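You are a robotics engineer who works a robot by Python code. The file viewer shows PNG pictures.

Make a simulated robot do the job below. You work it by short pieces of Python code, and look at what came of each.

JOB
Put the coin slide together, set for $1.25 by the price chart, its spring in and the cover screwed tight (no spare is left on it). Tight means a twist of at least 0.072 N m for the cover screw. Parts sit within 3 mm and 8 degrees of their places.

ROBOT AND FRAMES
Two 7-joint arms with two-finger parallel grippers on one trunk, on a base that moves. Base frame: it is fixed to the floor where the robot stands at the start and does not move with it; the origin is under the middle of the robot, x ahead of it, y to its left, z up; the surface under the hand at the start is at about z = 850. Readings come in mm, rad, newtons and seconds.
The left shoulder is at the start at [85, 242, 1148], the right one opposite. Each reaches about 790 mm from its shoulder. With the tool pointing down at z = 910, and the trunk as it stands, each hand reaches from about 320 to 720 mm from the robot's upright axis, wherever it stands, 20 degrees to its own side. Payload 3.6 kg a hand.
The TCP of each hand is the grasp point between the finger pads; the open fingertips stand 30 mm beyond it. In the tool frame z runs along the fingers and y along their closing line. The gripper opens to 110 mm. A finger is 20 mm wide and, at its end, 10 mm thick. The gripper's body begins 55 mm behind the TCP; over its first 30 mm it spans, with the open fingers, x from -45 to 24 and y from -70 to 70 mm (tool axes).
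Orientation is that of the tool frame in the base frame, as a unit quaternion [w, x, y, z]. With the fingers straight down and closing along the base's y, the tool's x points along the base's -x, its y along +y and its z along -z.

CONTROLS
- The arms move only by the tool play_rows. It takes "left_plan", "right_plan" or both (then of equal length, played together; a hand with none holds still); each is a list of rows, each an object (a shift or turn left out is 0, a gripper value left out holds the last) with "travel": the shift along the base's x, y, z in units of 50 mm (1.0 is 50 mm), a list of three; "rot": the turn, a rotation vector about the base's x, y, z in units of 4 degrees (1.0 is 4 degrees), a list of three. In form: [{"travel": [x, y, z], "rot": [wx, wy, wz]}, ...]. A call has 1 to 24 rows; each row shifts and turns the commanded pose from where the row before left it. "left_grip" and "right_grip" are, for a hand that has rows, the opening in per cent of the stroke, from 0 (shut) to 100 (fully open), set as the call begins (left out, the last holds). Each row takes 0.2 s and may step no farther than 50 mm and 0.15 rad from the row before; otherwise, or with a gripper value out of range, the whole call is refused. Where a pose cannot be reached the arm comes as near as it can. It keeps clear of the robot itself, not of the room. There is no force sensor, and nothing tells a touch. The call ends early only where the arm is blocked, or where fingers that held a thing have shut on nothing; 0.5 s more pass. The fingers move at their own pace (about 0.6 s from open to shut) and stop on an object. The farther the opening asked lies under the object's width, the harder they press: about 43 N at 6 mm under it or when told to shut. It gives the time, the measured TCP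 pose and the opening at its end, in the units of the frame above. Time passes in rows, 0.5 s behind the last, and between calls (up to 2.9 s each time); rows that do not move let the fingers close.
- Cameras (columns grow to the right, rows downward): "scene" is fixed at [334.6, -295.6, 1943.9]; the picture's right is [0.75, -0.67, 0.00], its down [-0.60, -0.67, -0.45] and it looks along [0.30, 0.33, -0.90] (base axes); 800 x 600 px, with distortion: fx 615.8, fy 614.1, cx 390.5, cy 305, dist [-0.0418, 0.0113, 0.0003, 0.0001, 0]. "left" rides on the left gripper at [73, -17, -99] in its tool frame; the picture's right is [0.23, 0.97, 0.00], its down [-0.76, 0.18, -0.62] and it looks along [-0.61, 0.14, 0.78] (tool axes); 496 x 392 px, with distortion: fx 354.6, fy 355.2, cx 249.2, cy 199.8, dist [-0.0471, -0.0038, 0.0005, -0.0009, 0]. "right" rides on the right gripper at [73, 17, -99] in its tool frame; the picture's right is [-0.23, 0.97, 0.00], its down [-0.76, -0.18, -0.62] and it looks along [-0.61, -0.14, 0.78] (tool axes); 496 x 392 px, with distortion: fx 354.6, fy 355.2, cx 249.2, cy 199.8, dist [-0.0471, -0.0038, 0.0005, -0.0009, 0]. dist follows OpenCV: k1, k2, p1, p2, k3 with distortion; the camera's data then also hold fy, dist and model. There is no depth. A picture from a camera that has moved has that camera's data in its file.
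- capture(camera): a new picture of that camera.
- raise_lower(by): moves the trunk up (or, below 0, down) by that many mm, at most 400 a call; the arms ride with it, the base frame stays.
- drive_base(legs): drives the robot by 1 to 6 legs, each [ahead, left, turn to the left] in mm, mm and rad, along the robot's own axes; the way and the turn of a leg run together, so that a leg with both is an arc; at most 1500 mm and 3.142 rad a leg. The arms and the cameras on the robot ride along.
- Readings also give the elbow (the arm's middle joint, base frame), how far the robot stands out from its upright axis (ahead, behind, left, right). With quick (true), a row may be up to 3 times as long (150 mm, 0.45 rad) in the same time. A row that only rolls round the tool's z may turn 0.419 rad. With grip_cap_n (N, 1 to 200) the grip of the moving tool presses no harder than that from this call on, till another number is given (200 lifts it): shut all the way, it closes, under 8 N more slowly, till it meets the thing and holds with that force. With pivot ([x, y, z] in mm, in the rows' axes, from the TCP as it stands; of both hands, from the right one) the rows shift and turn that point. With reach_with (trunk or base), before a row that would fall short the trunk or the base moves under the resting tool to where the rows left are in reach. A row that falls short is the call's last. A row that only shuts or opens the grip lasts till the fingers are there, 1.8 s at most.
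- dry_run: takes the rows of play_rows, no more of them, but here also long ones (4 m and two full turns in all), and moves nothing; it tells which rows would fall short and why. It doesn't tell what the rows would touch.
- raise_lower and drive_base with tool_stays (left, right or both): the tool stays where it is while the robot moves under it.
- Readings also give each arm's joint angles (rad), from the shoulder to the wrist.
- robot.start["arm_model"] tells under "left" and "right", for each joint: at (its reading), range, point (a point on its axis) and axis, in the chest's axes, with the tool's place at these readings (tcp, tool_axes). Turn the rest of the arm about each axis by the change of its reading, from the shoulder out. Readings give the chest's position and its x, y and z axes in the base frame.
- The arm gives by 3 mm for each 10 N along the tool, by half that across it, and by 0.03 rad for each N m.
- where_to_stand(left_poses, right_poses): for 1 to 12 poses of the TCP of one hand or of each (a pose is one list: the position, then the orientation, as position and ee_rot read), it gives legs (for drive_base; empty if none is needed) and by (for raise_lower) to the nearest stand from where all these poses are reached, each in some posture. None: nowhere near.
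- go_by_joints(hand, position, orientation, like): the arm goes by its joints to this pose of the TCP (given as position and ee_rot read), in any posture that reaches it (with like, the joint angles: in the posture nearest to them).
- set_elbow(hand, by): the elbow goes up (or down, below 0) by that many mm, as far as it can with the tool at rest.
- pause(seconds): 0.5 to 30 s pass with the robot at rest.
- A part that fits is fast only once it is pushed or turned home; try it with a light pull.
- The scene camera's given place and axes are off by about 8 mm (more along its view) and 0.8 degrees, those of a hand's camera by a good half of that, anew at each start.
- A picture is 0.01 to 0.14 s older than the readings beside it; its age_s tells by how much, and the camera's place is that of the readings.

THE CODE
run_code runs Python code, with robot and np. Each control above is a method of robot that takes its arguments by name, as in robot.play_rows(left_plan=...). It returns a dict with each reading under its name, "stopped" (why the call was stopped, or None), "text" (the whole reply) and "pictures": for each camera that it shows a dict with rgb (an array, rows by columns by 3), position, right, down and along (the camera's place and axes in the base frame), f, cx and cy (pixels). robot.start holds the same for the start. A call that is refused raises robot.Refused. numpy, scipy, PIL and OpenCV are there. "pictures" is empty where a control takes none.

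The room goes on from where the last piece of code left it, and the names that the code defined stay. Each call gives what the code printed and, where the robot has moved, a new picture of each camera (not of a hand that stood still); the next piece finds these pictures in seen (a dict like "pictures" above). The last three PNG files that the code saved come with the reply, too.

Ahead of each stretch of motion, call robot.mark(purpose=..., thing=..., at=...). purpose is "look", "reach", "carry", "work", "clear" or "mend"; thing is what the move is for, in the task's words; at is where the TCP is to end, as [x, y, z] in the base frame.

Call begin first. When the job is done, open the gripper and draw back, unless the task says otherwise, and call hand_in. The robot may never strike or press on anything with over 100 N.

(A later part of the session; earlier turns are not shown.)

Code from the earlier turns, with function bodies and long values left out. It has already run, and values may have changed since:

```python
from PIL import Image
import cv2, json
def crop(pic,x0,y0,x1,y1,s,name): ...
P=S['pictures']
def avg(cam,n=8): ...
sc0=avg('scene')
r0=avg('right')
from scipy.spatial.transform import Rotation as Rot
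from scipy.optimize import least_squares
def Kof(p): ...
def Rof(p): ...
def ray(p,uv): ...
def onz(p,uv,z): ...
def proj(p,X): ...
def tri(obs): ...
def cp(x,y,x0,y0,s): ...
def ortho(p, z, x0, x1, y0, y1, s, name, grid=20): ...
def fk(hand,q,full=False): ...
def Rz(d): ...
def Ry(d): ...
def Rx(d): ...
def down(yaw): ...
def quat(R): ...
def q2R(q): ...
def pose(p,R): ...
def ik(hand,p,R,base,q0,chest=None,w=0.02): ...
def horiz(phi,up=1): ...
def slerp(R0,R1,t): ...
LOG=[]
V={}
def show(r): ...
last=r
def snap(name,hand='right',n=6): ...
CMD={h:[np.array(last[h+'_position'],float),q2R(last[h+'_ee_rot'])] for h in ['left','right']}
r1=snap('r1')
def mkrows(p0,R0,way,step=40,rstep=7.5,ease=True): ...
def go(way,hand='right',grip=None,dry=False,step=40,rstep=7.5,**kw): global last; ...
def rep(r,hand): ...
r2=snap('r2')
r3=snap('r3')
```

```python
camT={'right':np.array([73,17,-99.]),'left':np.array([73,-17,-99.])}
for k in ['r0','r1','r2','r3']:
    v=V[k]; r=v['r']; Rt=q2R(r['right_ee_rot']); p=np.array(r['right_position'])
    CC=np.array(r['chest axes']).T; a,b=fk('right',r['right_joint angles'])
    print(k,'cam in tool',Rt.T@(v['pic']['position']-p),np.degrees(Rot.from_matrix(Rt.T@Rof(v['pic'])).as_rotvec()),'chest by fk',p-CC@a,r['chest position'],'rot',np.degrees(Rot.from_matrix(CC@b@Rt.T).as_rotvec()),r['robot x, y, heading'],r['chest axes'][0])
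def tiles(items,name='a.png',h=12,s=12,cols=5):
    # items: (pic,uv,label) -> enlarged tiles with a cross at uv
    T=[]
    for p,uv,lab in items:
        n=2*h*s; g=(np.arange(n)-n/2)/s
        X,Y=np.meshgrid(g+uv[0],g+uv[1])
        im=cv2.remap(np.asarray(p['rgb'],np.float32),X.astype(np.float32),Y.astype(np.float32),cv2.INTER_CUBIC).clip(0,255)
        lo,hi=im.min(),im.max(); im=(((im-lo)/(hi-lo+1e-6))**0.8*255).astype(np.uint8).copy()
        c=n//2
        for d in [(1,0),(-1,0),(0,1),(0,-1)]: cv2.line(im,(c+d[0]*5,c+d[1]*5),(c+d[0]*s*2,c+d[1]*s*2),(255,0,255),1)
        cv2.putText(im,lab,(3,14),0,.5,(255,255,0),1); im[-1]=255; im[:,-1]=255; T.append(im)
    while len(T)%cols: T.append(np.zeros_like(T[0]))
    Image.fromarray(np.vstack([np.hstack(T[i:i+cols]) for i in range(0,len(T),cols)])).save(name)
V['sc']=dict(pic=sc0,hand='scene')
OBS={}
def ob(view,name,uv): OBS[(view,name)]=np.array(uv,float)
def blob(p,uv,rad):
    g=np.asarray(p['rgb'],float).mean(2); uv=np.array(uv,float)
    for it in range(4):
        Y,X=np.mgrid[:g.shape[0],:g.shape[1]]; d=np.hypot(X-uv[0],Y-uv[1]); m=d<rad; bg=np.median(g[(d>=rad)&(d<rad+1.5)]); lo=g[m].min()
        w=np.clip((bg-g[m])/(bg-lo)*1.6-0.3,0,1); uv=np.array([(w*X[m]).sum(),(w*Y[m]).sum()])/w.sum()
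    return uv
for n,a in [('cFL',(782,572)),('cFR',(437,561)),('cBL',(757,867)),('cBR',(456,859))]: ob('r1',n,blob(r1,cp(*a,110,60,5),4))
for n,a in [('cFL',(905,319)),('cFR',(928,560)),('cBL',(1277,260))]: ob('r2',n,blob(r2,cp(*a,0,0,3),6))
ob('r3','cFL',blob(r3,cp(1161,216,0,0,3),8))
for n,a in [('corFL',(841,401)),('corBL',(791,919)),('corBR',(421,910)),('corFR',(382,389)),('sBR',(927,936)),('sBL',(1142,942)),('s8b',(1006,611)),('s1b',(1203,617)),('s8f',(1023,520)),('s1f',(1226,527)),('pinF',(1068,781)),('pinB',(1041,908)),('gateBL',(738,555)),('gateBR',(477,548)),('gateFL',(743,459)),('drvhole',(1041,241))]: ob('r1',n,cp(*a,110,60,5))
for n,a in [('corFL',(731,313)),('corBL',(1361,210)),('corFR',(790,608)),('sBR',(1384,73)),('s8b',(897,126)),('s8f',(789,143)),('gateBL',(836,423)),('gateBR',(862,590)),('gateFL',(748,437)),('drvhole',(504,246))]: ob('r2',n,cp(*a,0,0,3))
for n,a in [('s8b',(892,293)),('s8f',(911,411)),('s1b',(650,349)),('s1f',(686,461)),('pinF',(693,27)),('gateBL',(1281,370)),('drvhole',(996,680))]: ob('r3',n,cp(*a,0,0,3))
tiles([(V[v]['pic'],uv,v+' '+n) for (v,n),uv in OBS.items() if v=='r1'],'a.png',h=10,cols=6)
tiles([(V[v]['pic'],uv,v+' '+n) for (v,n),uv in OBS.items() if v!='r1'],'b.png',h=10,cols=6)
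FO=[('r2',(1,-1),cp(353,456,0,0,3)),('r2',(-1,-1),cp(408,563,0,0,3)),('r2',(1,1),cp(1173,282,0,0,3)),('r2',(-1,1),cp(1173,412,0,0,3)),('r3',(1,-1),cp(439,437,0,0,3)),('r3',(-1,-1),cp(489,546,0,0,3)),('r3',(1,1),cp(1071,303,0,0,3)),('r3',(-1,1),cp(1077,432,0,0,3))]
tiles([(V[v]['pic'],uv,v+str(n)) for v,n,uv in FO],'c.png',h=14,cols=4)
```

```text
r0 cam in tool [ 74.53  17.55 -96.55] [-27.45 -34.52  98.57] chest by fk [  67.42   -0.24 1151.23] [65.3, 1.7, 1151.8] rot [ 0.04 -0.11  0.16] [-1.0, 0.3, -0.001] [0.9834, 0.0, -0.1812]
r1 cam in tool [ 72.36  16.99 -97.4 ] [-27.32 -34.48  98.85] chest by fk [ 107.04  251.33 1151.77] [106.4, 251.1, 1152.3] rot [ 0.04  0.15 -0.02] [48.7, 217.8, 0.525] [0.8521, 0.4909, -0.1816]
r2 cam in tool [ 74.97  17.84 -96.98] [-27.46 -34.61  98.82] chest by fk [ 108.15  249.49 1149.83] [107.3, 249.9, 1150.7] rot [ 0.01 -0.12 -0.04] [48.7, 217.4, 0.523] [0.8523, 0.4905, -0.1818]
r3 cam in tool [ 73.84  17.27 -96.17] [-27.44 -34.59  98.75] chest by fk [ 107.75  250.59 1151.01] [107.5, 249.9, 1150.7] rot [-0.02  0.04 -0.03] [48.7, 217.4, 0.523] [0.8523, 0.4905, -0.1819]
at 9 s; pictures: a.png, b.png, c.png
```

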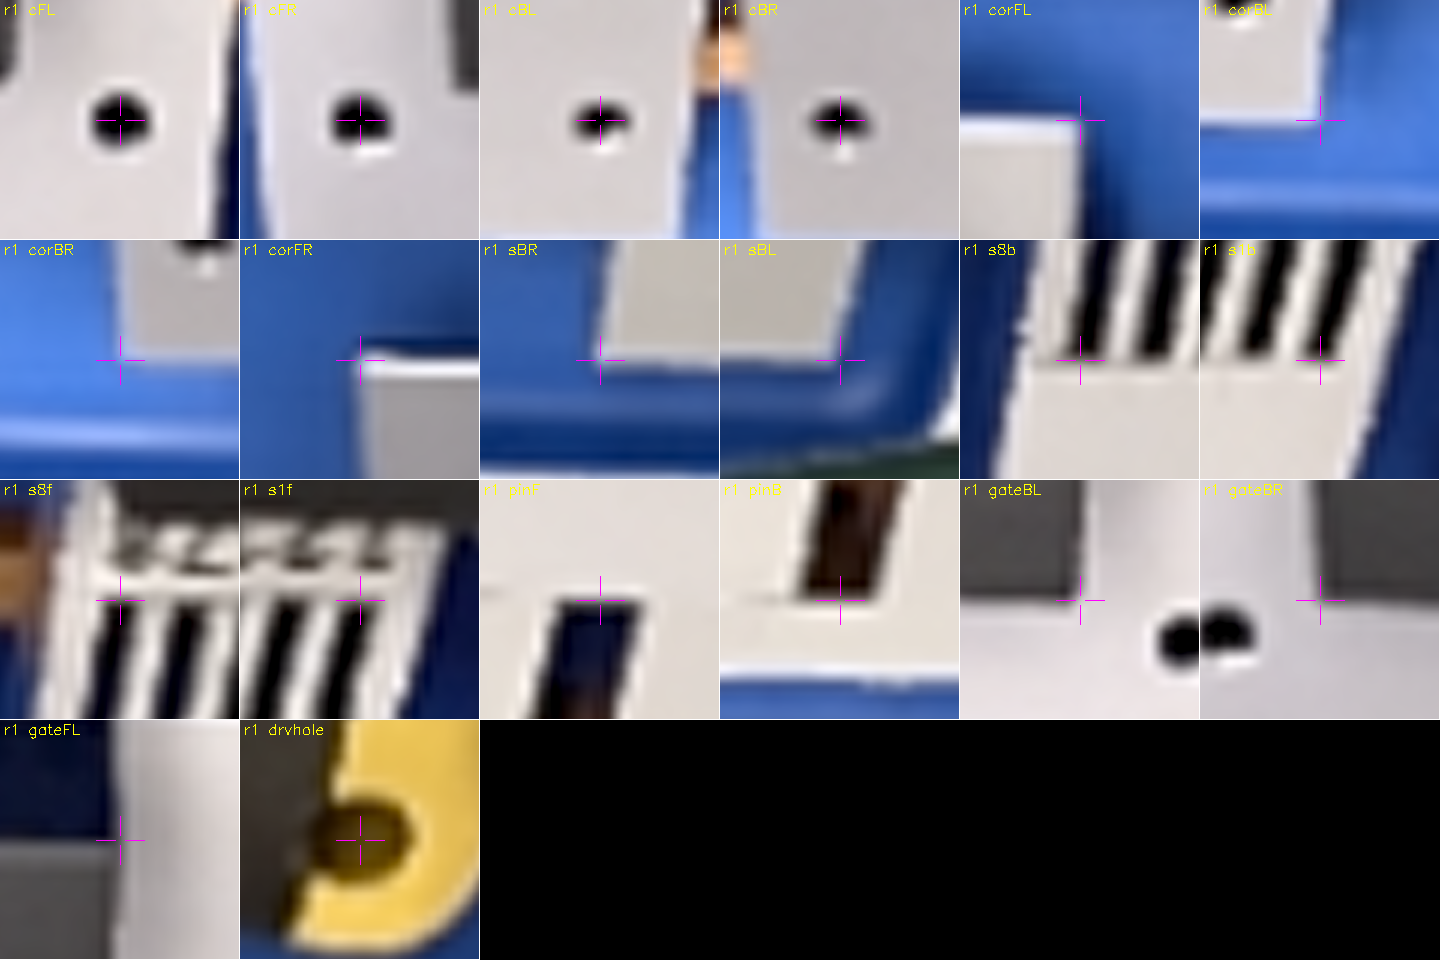

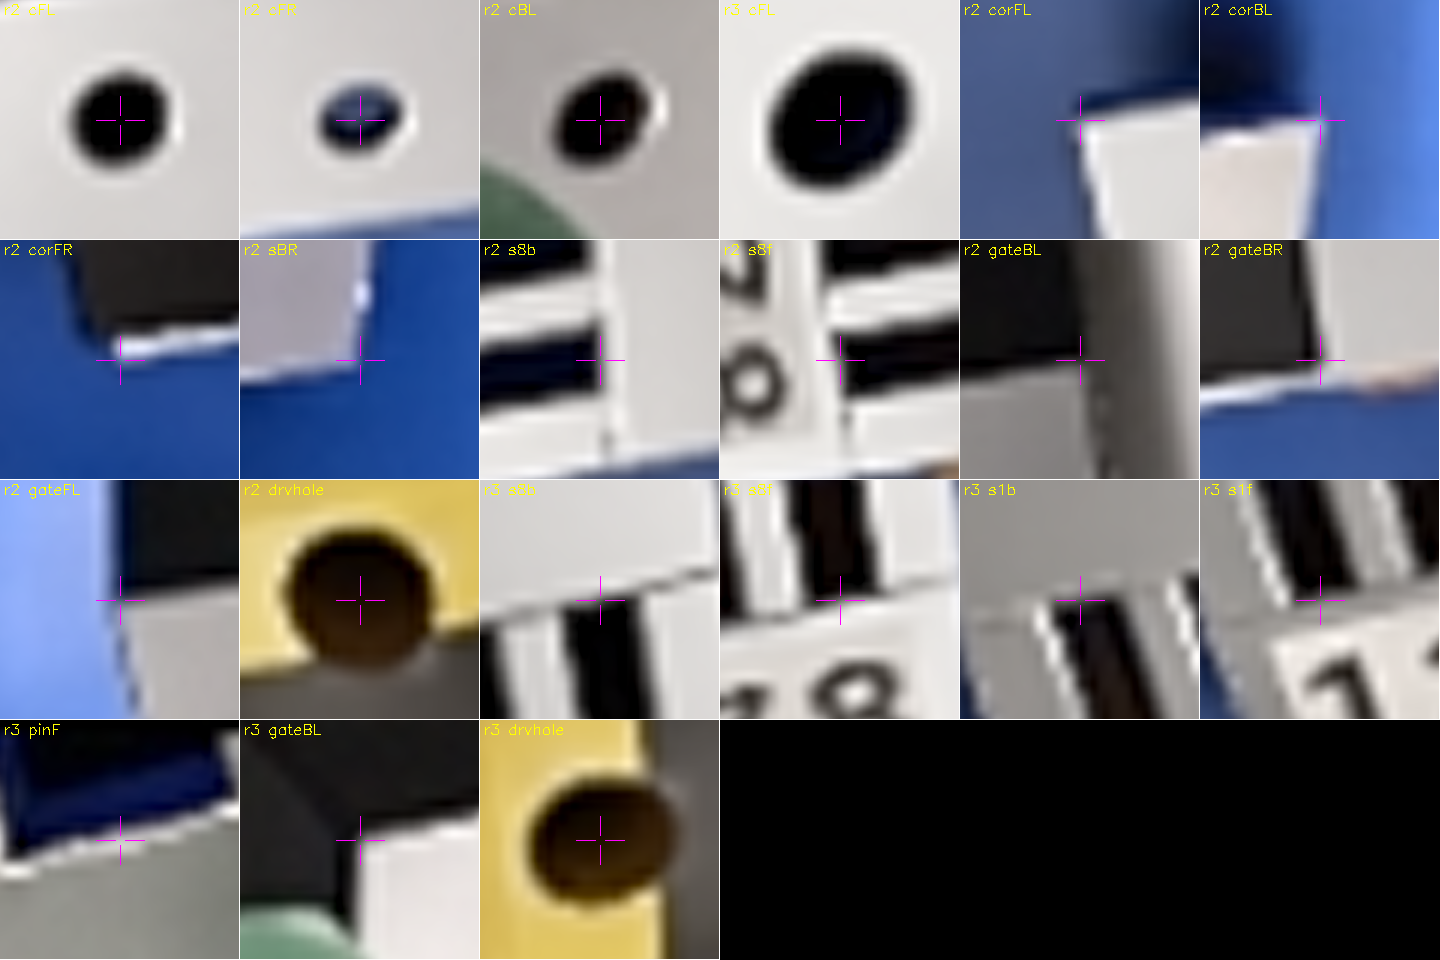

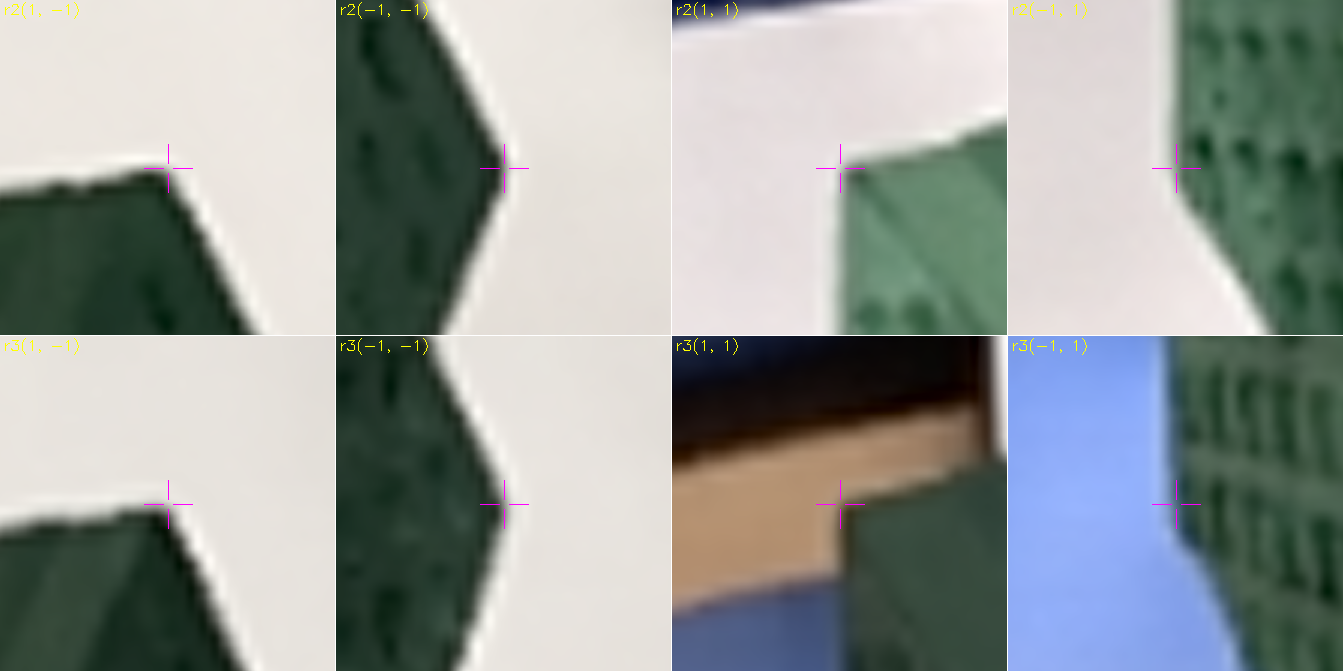

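```python
OBS[('r2','gateBL')]+=[0,.7]; OBS[('r1','corBL')]+=[0,.4]; OBS[('r1','sBR')]+=[0,.4]; OBS[('r2','sBR')]+=[.3,.4]
for k in [('r1','corFL'),('r1','corFR')]: OBS[k]+=[0,1.3]
for k in [('r1','cBL'),('r1','cBR'),('r1','cFR')]: OBS[k]+=[.1,.25]
OBS.pop(('r2','corFR'))
FO[3][2][1]+=1.6; FO[7][2][1]+=2.0; FO[7][2][0]-=.4;FO[3][2][0]-=.3
for n,a,b in [('cFL',(601,751),(963,476)),('cFR',(898,938),(713,481)),('cBL',(896,433),(928,700)),('cBR',(1192,609),(706,705)),('corFL',(420,885),(1018,350)),('corFR',(795,1125),(684,355)),('corBL',(925,345),(950,741)),('corBR',(1290,563),(679,746))]:
    ob('sc',n,cp(*a,150,170,10)); ob('l0',n,cp(*b,100,40,4))
for n,a in [('sBR',(768,261)),('sBL',(563,142)),('pinB',(628,238)),('pinF',(487,380))]: ob('sc',n,cp(*a,150,170,10))
for n,a,b in [('holeL',(430,586),(870,642)),('holeR',(754,737),(512,824)),('pin',(662,522),(802,838)),('baseFL',(120,897),(742,104)),('baseFR',(720,1192),(80,515)),('baseBL',(534,120),(1325,848)),('railLo',(305,738),(776,454)),('railRo',(710,932),(324,707))]:
    ob('sc',n,cp(*a,335,315,8)); ob('r0',n,cp(*b,150,130,7))
def rmean(Rs): 
    u,s,vt=np.linalg.svd(sum(Rs)); return u@vt
camR={'right':rmean([(q2R(V[k]['r']['right_ee_rot'])+np.array(V[k]['r']['chest axes']).T@fk('right',V[k]['r']['right_joint angles'])[1]).T@Rof(V[k]['pic']) for k in ['r0','r1','r2','r3']])}
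M=np.diag([1,-1,1.]); camR['left']=M@camR['right']@np.diag([-1,1,1.])
def raw3(v):
    h=v['hand']; r=v['r']; CC=rmean([np.array(r['chest axes']).T]); a,b=fk(h,r[h+'_joint angles'])
    R=rmean([q2R(r[h+'_ee_rot']),CC@b,Rof(v['pic'])@camR[h].T])
    return np.array(r[h+'_position']),CC@a,np.array(v['pic']['position'])-R@camT[h],R,np.array(r['chest position'])
def toolpose(v):
    h=v['hand']; al=[raw3(w) for w in V.values() if w['hand']==h]
    a,b,c,R,ch=raw3(v)
    bc=np.mean([w[0]-w[2] for w in al],0)
    same=[w[0]-w[1] for w in al if np.linalg.norm(w[4]-ch)<2.0]+[a-b]
    return (a+(b+np.mean(same,0))+(c+bc))/3,R
HE={'right':np.zeros(6),'left':np.zeros(6),'scene':np.zeros(6)}; DV={}; PT={}
def rv(d): return Rot.from_rotvec(np.radians(d)).as_matrix()
def mkcam(pic,hand,p,R,he):
    q=dict(pic)
    if hand=='scene': pos=np.array(pic['position'])+he[:3]; Rc=rv(he[3:])@Rof(pic)
    else: pos=p+R@(camT[hand]+he[:3]); Rc=R@rv(he[3:])@camR[hand]
    q.update(position=pos,right=Rc[:,0],down=Rc[:,1],along=Rc[:,2],tp=p,tR=R); return q
def cam(k,d=None,he=None,tp=None):
    v=V[k]; h=v['hand']; he=HE[h] if he is None else he
    if h=='scene': return mkcam(v['pic'],h,None,None,he)
    p,R=toolpose(v) if tp is None else tp; d=DV.get(k,np.zeros(6)) if d is None else d
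    return mkcam(v['pic'],h,p+d[:3],rv(d[3:])@R,he)
def tcam(k): return mkcam(V[k]['pic'],V[k]['hand'],np.zeros(3),np.eye(3),HE[V[k]['hand']])
FLAT=[['cFL','cFR','cBL','cBR','corFL','corFR','corBL','corBR'],['sBR','sBL','s8b','s8f','s1b','s1f','pinF','pinB'],['gateBL','gateBR','gateFL'],['holeL','holeR','railLo','railRo'],['baseFL','baseFR','baseBL']]
def BA(verbose=True,fw=1.):
    from scipy.sparse import lil_matrix
    names=sorted({n for v,n in OBS if sum(1 for a,b in OBS if b==n)>1}); views=sorted({v for v,n in OBS})
    TP={k:(toolpose(V[k]) if V[k]['hand']!='scene' else None) for k in views}
    cs={k:cam(k) for k in views}
    X0=np.array([tri([(cs[v],uv) for (v,m),uv in OBS.items() if m==n])[0] for n in names])
    hs=['right','left','scene']; nv=len(views)
    idx={k:[names.index(n) for (v,n) in OBS if v==k and n in names] for k in views}; uvs={k:np.array([OBS[(k,names[i])] for i in idx[k]]) for k in views}
    def f(x,rep=False):
        he=dict(zip(hs,x[:18].reshape(3,6))); dv=x[20:20+6*nv].reshape(nv,6); X=x[20+6*nv:].reshape(-1,3); o=[]
        for i,k in enumerate(views):
            h=V[k]['hand']; e=proj(cam(k,dv[i],he[h],TP[k]),X[idx[k]]).reshape(-1,2)-uvs[k]; o.append(e.ravel()/(.35 if h=='right' else .45))
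            if rep: print(k,'rms',np.sqrt((e**2).mean()).round(2),'d',dv[i],[(names[j],ee) for j,ee in zip(idx[k],e) if np.linalg.norm(ee)>.8])
            s=[1.5,1.5,.5,.07,.07,.2] if k in('r0','l0') else [.3]*3+[.06]*3
            o.append(dv[i]/s)
        for h in hs: o.append(he[h]/(np.array([3,3,3,.35,.35,.35])*(2.5 if h=='scene' else 1)))
        for v,(sx,sy),uv in FO:
            h=V[v]['hand']; w=V[v]['r'][h+'_gripper_width']
            e=proj(mkcam(V[v]['pic'],h,np.zeros(3),np.eye(3),he[h]),[sx*(10+x[18]),sy*(w/2+x[19]),30])-uv; o.append(e/.7*fw)
            if rep and np.linalg.norm(e)>.8: print('finger',v,sx,sy,e)
        o.append(x[18:20]/[.7,.4])
        for g in FLAT:
            z=X[[names.index(n) for n in g if n in names],2]
            if len(z)>1: o.append((z-z.mean())/.15)
        return np.concatenate(o)
    x0=np.r_[np.concatenate([HE[h] for h in hs]),0,0,np.concatenate([DV.get(k,np.zeros(6)) for k in views]),X0.ravel()]
    r=least_squares(f,x0,loss='soft_l1',f_scale=2.,max_nfev=25); x=r.x; f(x,verbose)
    for i,h in enumerate(hs): HE[h]=x[6*i:6*i+6].copy()
    for i,k in enumerate(views): DV[k]=x[20+6*i:26+6*i].copy()
    PT.update(dict(zip(names,x[20+6*nv:].reshape(-1,3))))
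    sd=np.sqrt(np.diag(np.linalg.inv(r.jac.T@r.jac)))
    print(HE,x[18:20],'sd',sd[:6])
BA(False,fw=0.01); print(PT['s8b'],PT['cFL'])
BA()
for n,x in PT.items(): print(n,x)
```

```text
{'right': array([-0.41, -2.3 ,  0.97, -0.18, -0.35, -0.03]), 'left': array([-1.59,  2.67,  0.64, -0.13, -0.05, -0.03]), 'scene': array([ 1.5 , -2.69, -0.11, -0.18,  0.08,  0.12])} [-0.  0.] sd [0.69 0.75 2.39 0.13 0.11 0.17]
[493.59 499.83 877.15] [505.25 449.51 867.05]
l0 rms 0.22 d [ 0.5   0.67 -0.03  0.   -0.    0.03] []
r0 rms 0.06 d [ 0.25  0.72  0.03  0.01 -0.    0.05] []
r1 rms 0.26 d [ 0.06 -0.06 -0.    0.    0.   -0.  ] [('gateBL', array([-0.84, -0.1 ])), ('gateFL', array([-0.35,  0.78]))]
r2 rms 0.2 d [-0.22  0.02  0.14 -0.02  0.   -0.01] []
r3 rms 0.07 d [ 0.12 -0.01 -0.14  0.   -0.01 -0.  ] []
sc rms 0.18 d [-0.  0. -0. -0.  0. -0.] []
finger r3 -1 -1 [0.53 0.73]
finger r3 -1 1 [ 0.19 -1.16]
{'right': array([-1.26, -1.78,  1.79, -0.03, -0.28, -0.15]), 'left': array([-2.1 ,  2.91,  1.19, -0.07, -0.03, -0.12]), 'scene': array([ 3.88, -2.11,  0.97, -0.26,  0.1 ,  0.29])} [-0.32  0.57] sd [0.51 0.33 0.66 0.09 0.11 0.1 ]
baseBL [677.15  50.07 852.37]
baseFL [478.19 -30.84 852.36]
baseFR [ 534.94 -168.71  852.36]
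cBL [596.97 473.83 866.74]
cBR [617.48 396.22 866.75]
cFL [505.16 449.5  866.72]
cFR [525.56 372.2  866.73]
corBL [613.52 488.63 866.75]
corBR [639.14 391.43 866.76]
corFL [459.7  447.76 866.79]
corFR [485.75 351.39 866.75]
drvhole [405.31 467.94 884.34]
gateBL [487.27 431.55 892.23]
gateBR [501.72 379.08 892.11]
gateFL [465.29 426.16 892.13]
holeL [573.8  -28.89 880.01]
holeR [ 604.3  -103.36  880.01]
pin [624.25 -51.33 876.37]
pinB [580.21 546.68 876.85]
pinF [536.9  535.04 876.87]
railLo [528.91 -36.65 880.  ]
railRo [ 567.14 -128.65  880.  ]
s1b [481.83 544.   876.84]
s1f [457.67 537.7  876.87]
s8b [493.43 499.61 876.84]
s8f [469.53 493.67 876.84]
sBL [584.17 578.03 876.85]
sBR [599.82 521.48 876.88]
at 9 s; pictures: none, as the robot has not moved
```

```python
def orth(p,o,yaw,z,a0,a1,b0,b1,s,grid=10,gam=1.0,name=None):
    # up = along yaw (a), left = across (b)
    q=dict(p); Rm=Rz(yaw); q['position']=Rm.T@(np.array(p['position'])-[o[0],o[1],0])
    for k in ['right','down','along']: q[k]=Rm.T@np.array(p[k])
    q['rgb']=255*(np.asarray(p['rgb'],float)/255)**gam
    return ortho(q,z,a0,a1,b0,b1,s,name,grid)
def hs(ims,name): Image.fromarray(np.hstack(ims)).save(name)
def loc(X,o,yaw): return (np.array(X)-[o[0],o[1],0])@Rz(yaw)
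def wor(x,o,yaw): return np.array(x,float)@Rz(yaw).T+[o[0],o[1],0]
so=(PT['s1b']+PT['s1f']+PT['s8b']+PT['s8f'])/4; d=PT['pinB']-so; sy=np.degrees(np.arctan2(d[1],d[0])); print(so,sy)
for n in FLAT[1]: print(n,loc(PT[n],so,sy))
hs([orth(cam(k),so,sy,876.85,-50,140,-55,55,4.6,gam=.7) for k in ['r1','r2','r3']],'a.png')
ho=(PT['holeL']+PT['holeR'])/2; d=PT['holeL']-PT['holeR']; hy=np.degrees(np.arctan2(d[1],d[0]))-90; print(ho,hy,loc(PT['pin'],ho,hy))
hs([orth(cam(k),ho,hy,880,-110,130,-80,80,4.6,gam=.7) for k in ['sc','r0']],'b.png')
hs([orth(cam(k),(580,280),14.5,861,-70,70,-60,60,5.5,gam=.7) for k in ['sc','l0']],'c.png')
```

```text
[475.61 518.75 876.85] 14.952111586838232
sBR [120.7  -29.41 876.88]
sBL [120.17  29.27 876.85]
s8b [ 12.28 -23.09 876.84]
s8f [-12.35 -22.66 876.84]
s1b [ 12.52  22.8  876.84]
s1f [-12.45  22.94 876.87]
pinF [ 63.42  -0.07 876.87]
pinB [108.26  -0.   876.85]
[589.05 -66.12 880.01] 22.268206600967844 [ 38.18   0.35 876.37]
at 9 s; pictures: a.png, b.png, c.png
```

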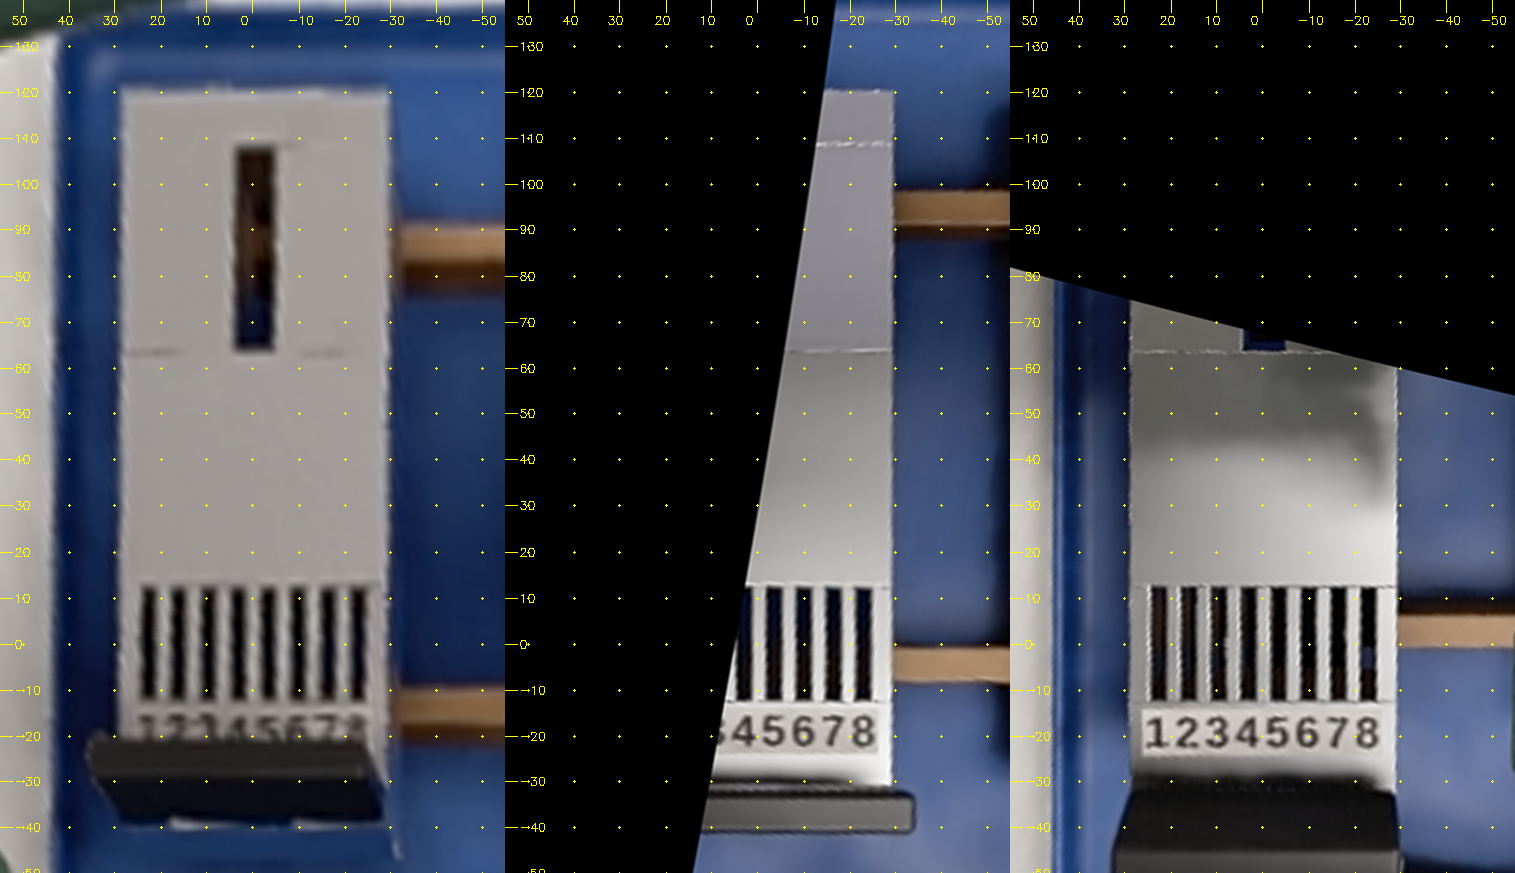

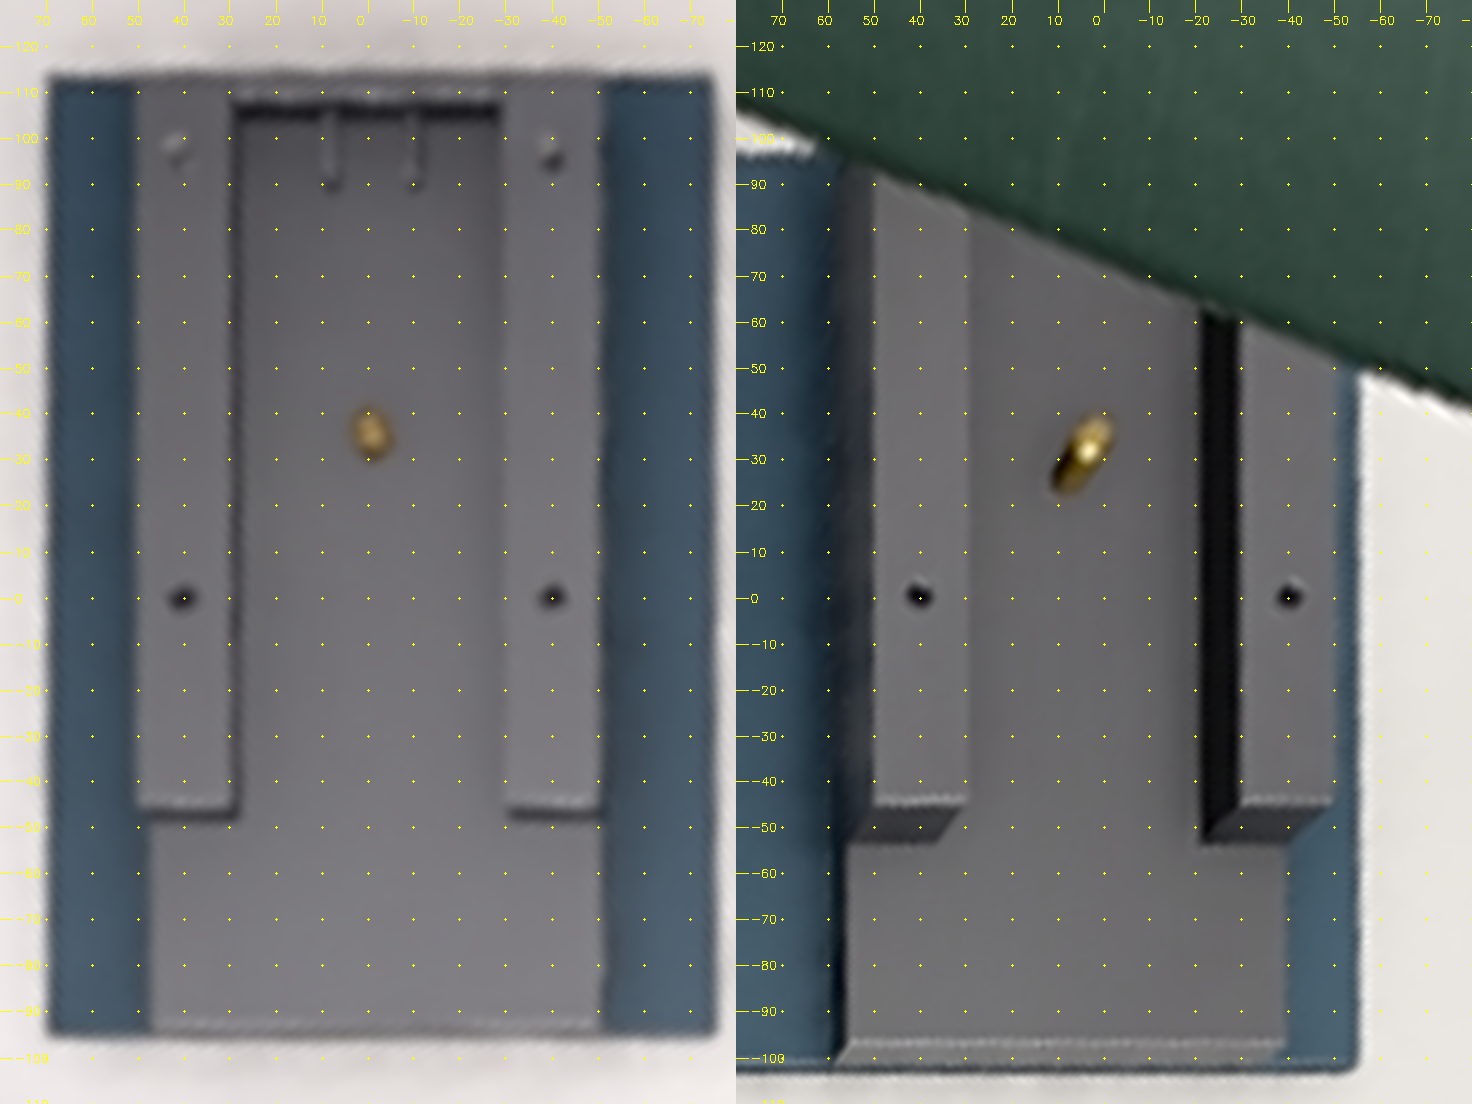

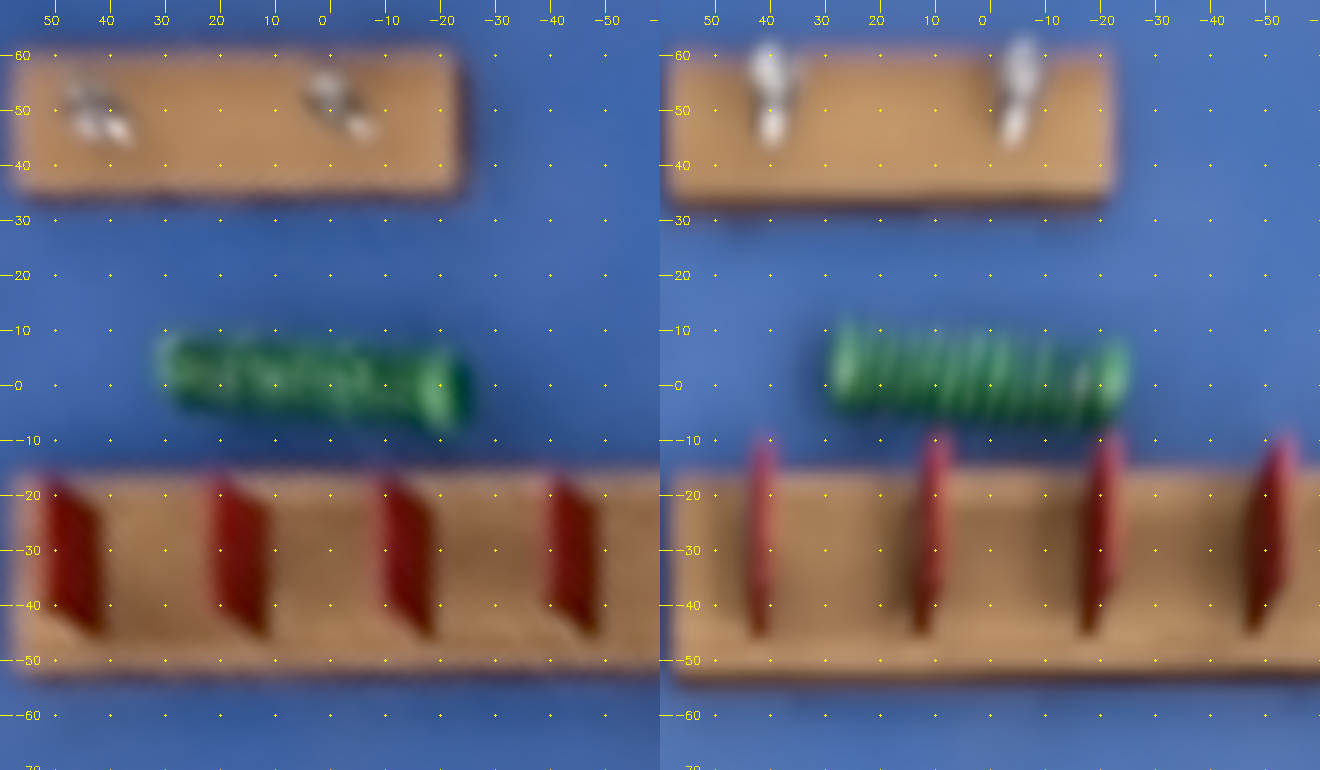

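```python
def sync(k):
    c=cam(k); h=V[k]['hand']; print('sync',k,'actual-cmd',c['tp']-CMD[h][0],np.degrees(Rot.from_matrix(c['tR']@CMD[h][1].T).as_rotvec())); CMD[h]=[c['tp'].copy(),c['tR'].copy()]
sync('r3')
g=wor([3,0,897],so,sy)
robot.mark(purpose='reach',thing='slide',at=list(g))
go([(g+[0,0,25],down(sy-180),2),(g,None,2)],grip=72)
r4=snap('r4'); crop(r4,0,0,496,310,3,'a.png'); sync('r4')
hs([orth(cam(k),so,sy,876.85,-50,80,-55,55,7,gam=.7) for k in ['r3','r4']],'b.png')
```

```text
sync r3 actual-cmd [ 1.43 -2.11 -0.67] [-0.22 -0.24 -0.12]
t 10.3 right cmd [478.51 519.52 897.  ] meas-cmd [-0.61  0.48  0.  ] rot err [ 0.08  0.24 -0.13] w 72.0 q [ 1.63 -0.01 -1.59  1.2  -2.24  1.82  0.91] chest [107.5, 249.9, 1150.7]
sync r4 actual-cmd [-0.32 -0.13  0.23] [ 0.03  0.22 -0.11]
at 10 s; pictures: scene, right, a.png, b.png
```

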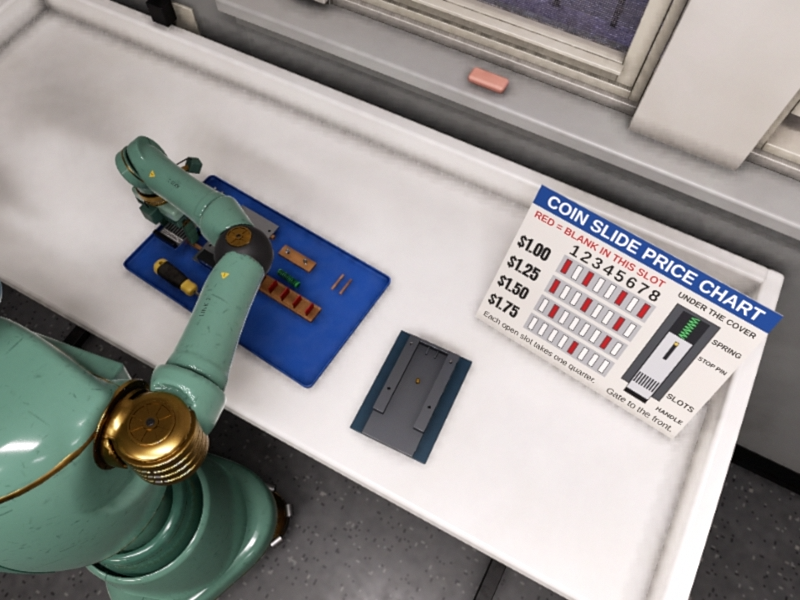

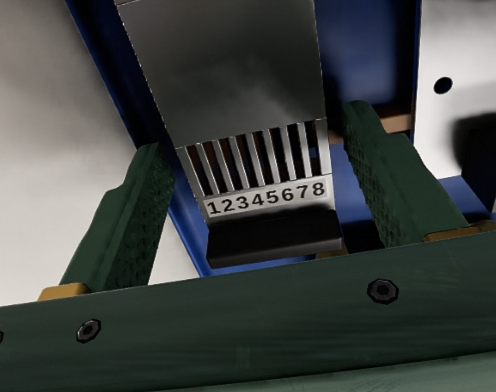

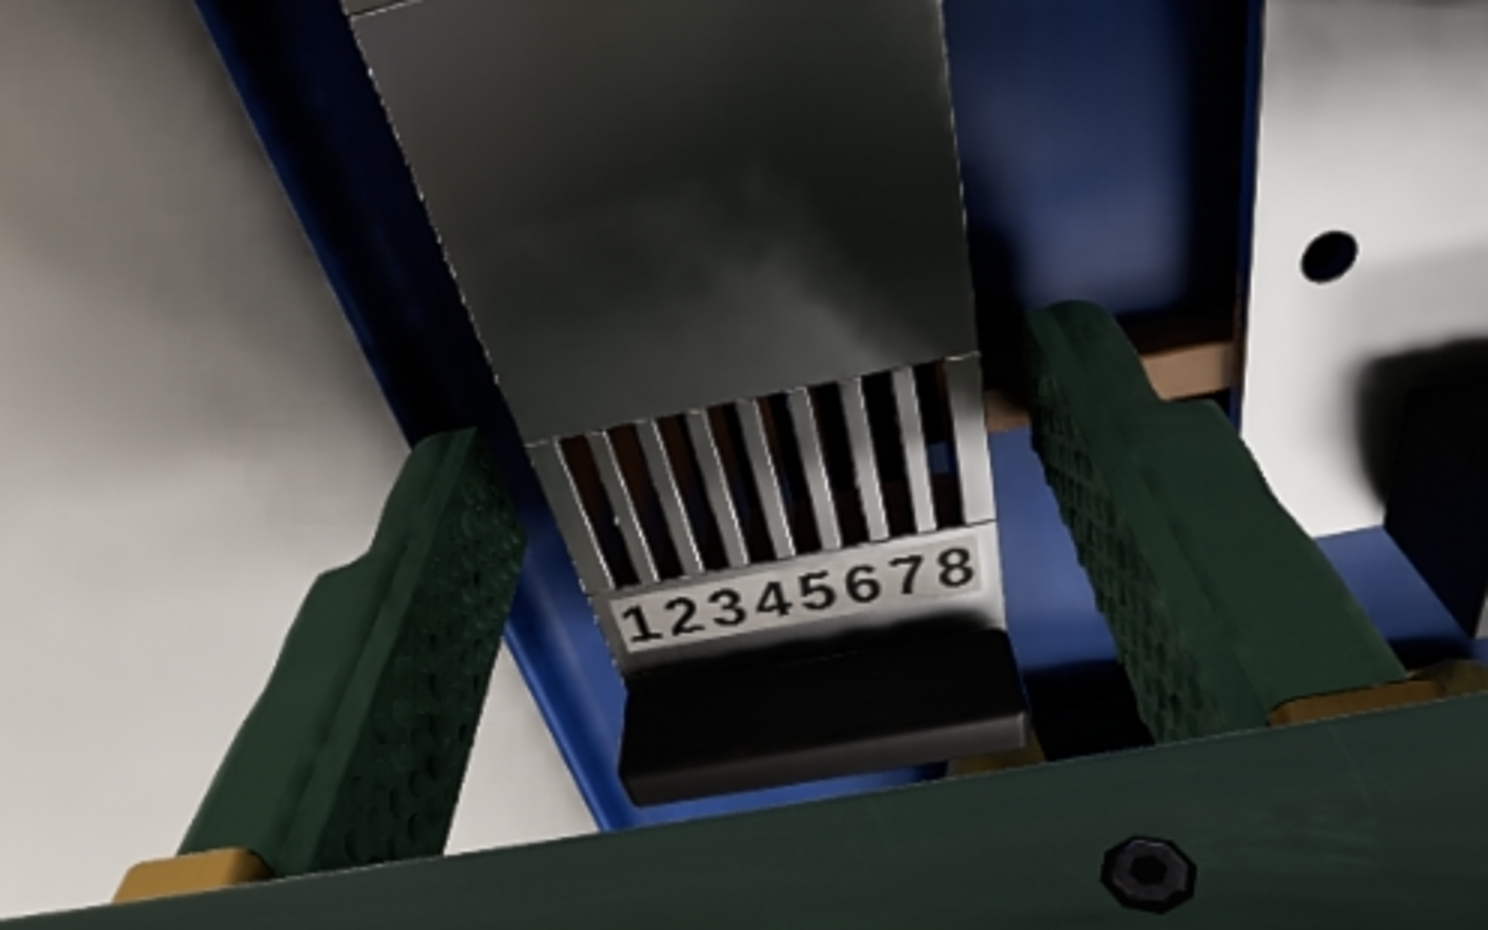

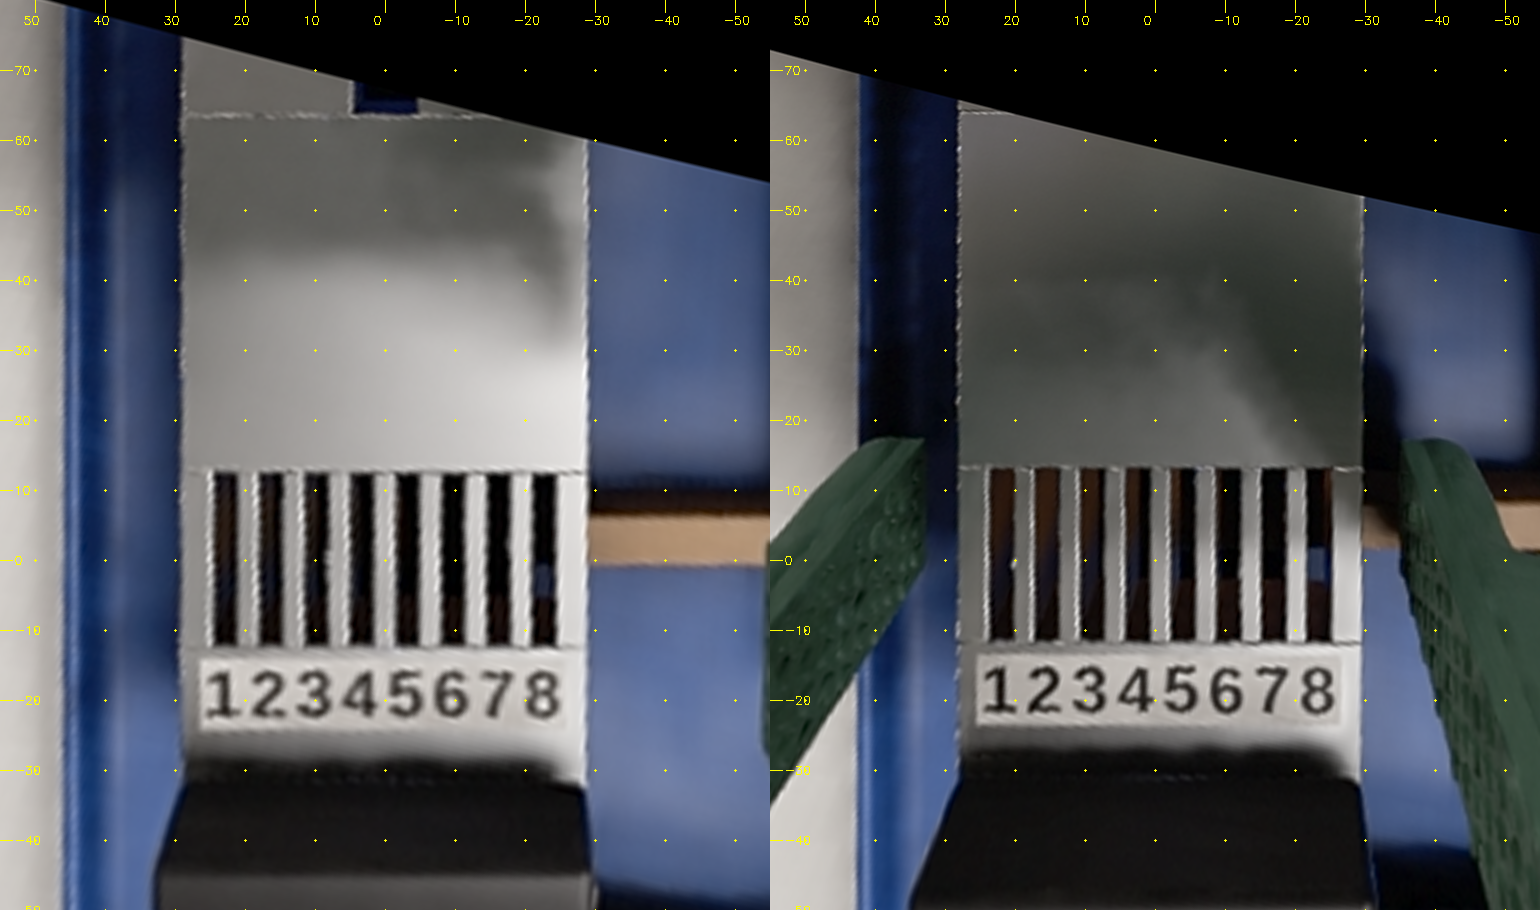

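```python
ob('r4','cFL',blob(r4,cp(1329,256,0,0,3),11))
for n,a in [('s8b',(929,362)),('s8f',(949,528)),('s1b',(571,437)),('s1f',(626,587))]: ob('r4',n,cp(*a,0,0,3))
robot.mark(purpose='reach',thing='slide',at=list(g))
go([(CMD['right'][0],None,1)],grip=0)
r5=snap('r5')
robot.mark(purpose='carry',thing='slide',at=list(wor([-63,0,899],ho,hy)))
p=CMD['right'][0]
go([(p+[0,0,15],None,1),(p+[0,-15,60],None,2)])
r6=snap('r6')
tiles([(V[v]['pic'],uv,v+' '+n) for (v,n),uv in OBS.items() if v=='r4'],'a.png',h=10,cols=6)
def torth(k,z,a0,a1,b0,b1,s,gam=.7,name=None):
    # tool-frame top view: up = tool +x, z = tool depth
    c=mkcam(V[k]['pic'],V[k]['hand'],np.zeros(3),down(180),HE[V[k]['hand']]); return orth(c,(0,0),0,-z,a0,a1,b0,b1,s,gam=gam,name=name)
hs([torth(k,20.3,-50,70,-38,38,6.5) for k in ['r4','r5','r6']],'b.png')
```

```text
t 11.3 right cmd [478.2  519.39 897.23] meas-cmd [-0.4   0.41  0.07] rot err [ 0.07 -0.09  0.11] w 57.6 q [ 1.63 -0.01 -1.59  1.21 -2.24  1.82  0.91] chest [107.6, 250.0, 1150.6]
t 12.4 right cmd [478.2  504.39 957.23] meas-cmd [0.3  0.81 1.47] rot err [-0.11  0.46  0.09] w 57.6 q [ 1.75  0.05 -1.56  1.31 -2.19  1.92  0.9 ] chest [107.7, 250.0, 1150.6]
at 12 s; pictures: scene, right, a.png, b.png
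```

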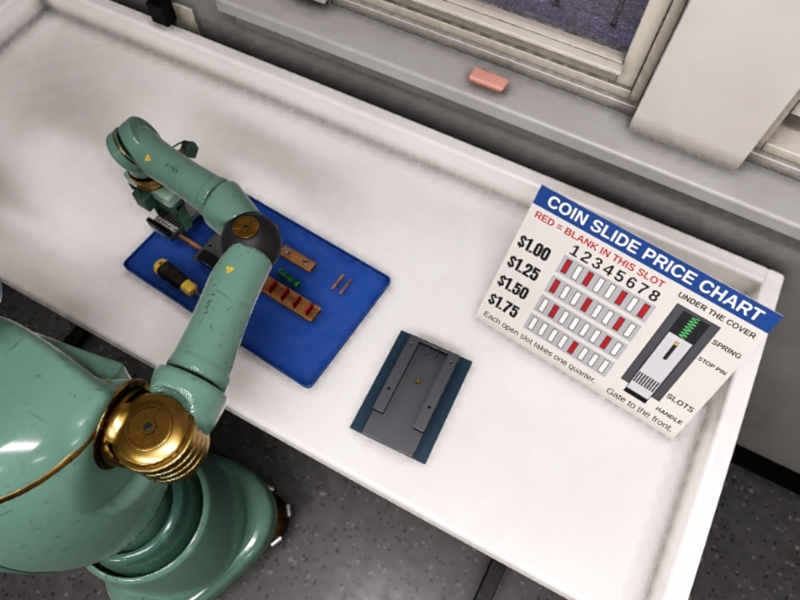

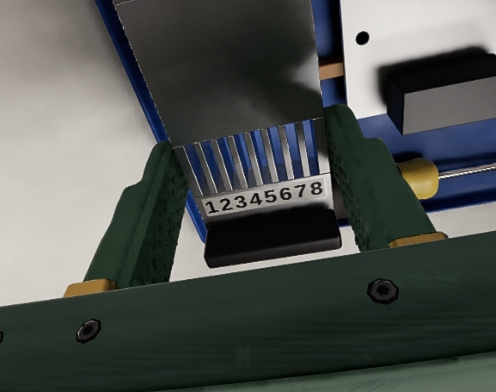

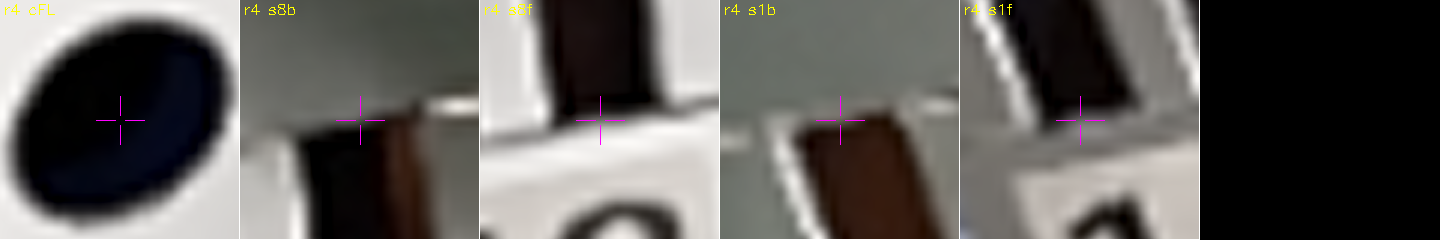

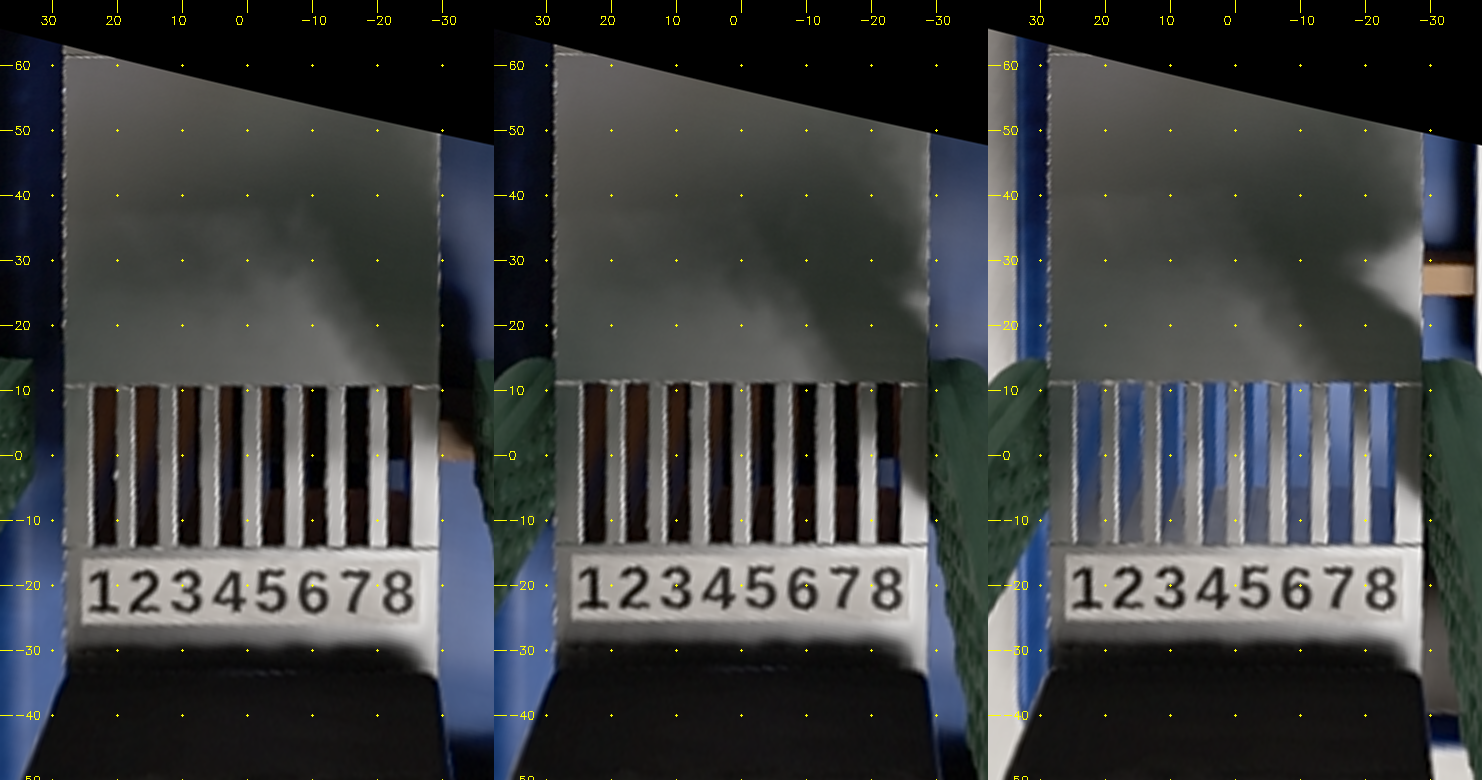

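```python
go([(wor([-50,85,955],ho,hy),down(hy-180))],step=45)
r7=snap('r7'); crop(r7,0,0,496,310,3,'a.png')
hs([orth(cam(k),ho,hy,880,-110,60,-80,80,4.6,gam=.7) for k in ['r0','r7']],'b.png')
```

```text
t 15.4 right cmd [510.57  -6.41 955.  ] meas-cmd [ 0.33 -0.69 -0.2 ] rot err [0.09 0.13 0.22] w 57.6 q [ 1.74  1.85 -1.57  2.4  -2.18  1.89  0.07] chest [107.4, 249.2, 1152.1]
at 15 s; pictures: scene, right, a.png, b.png
```

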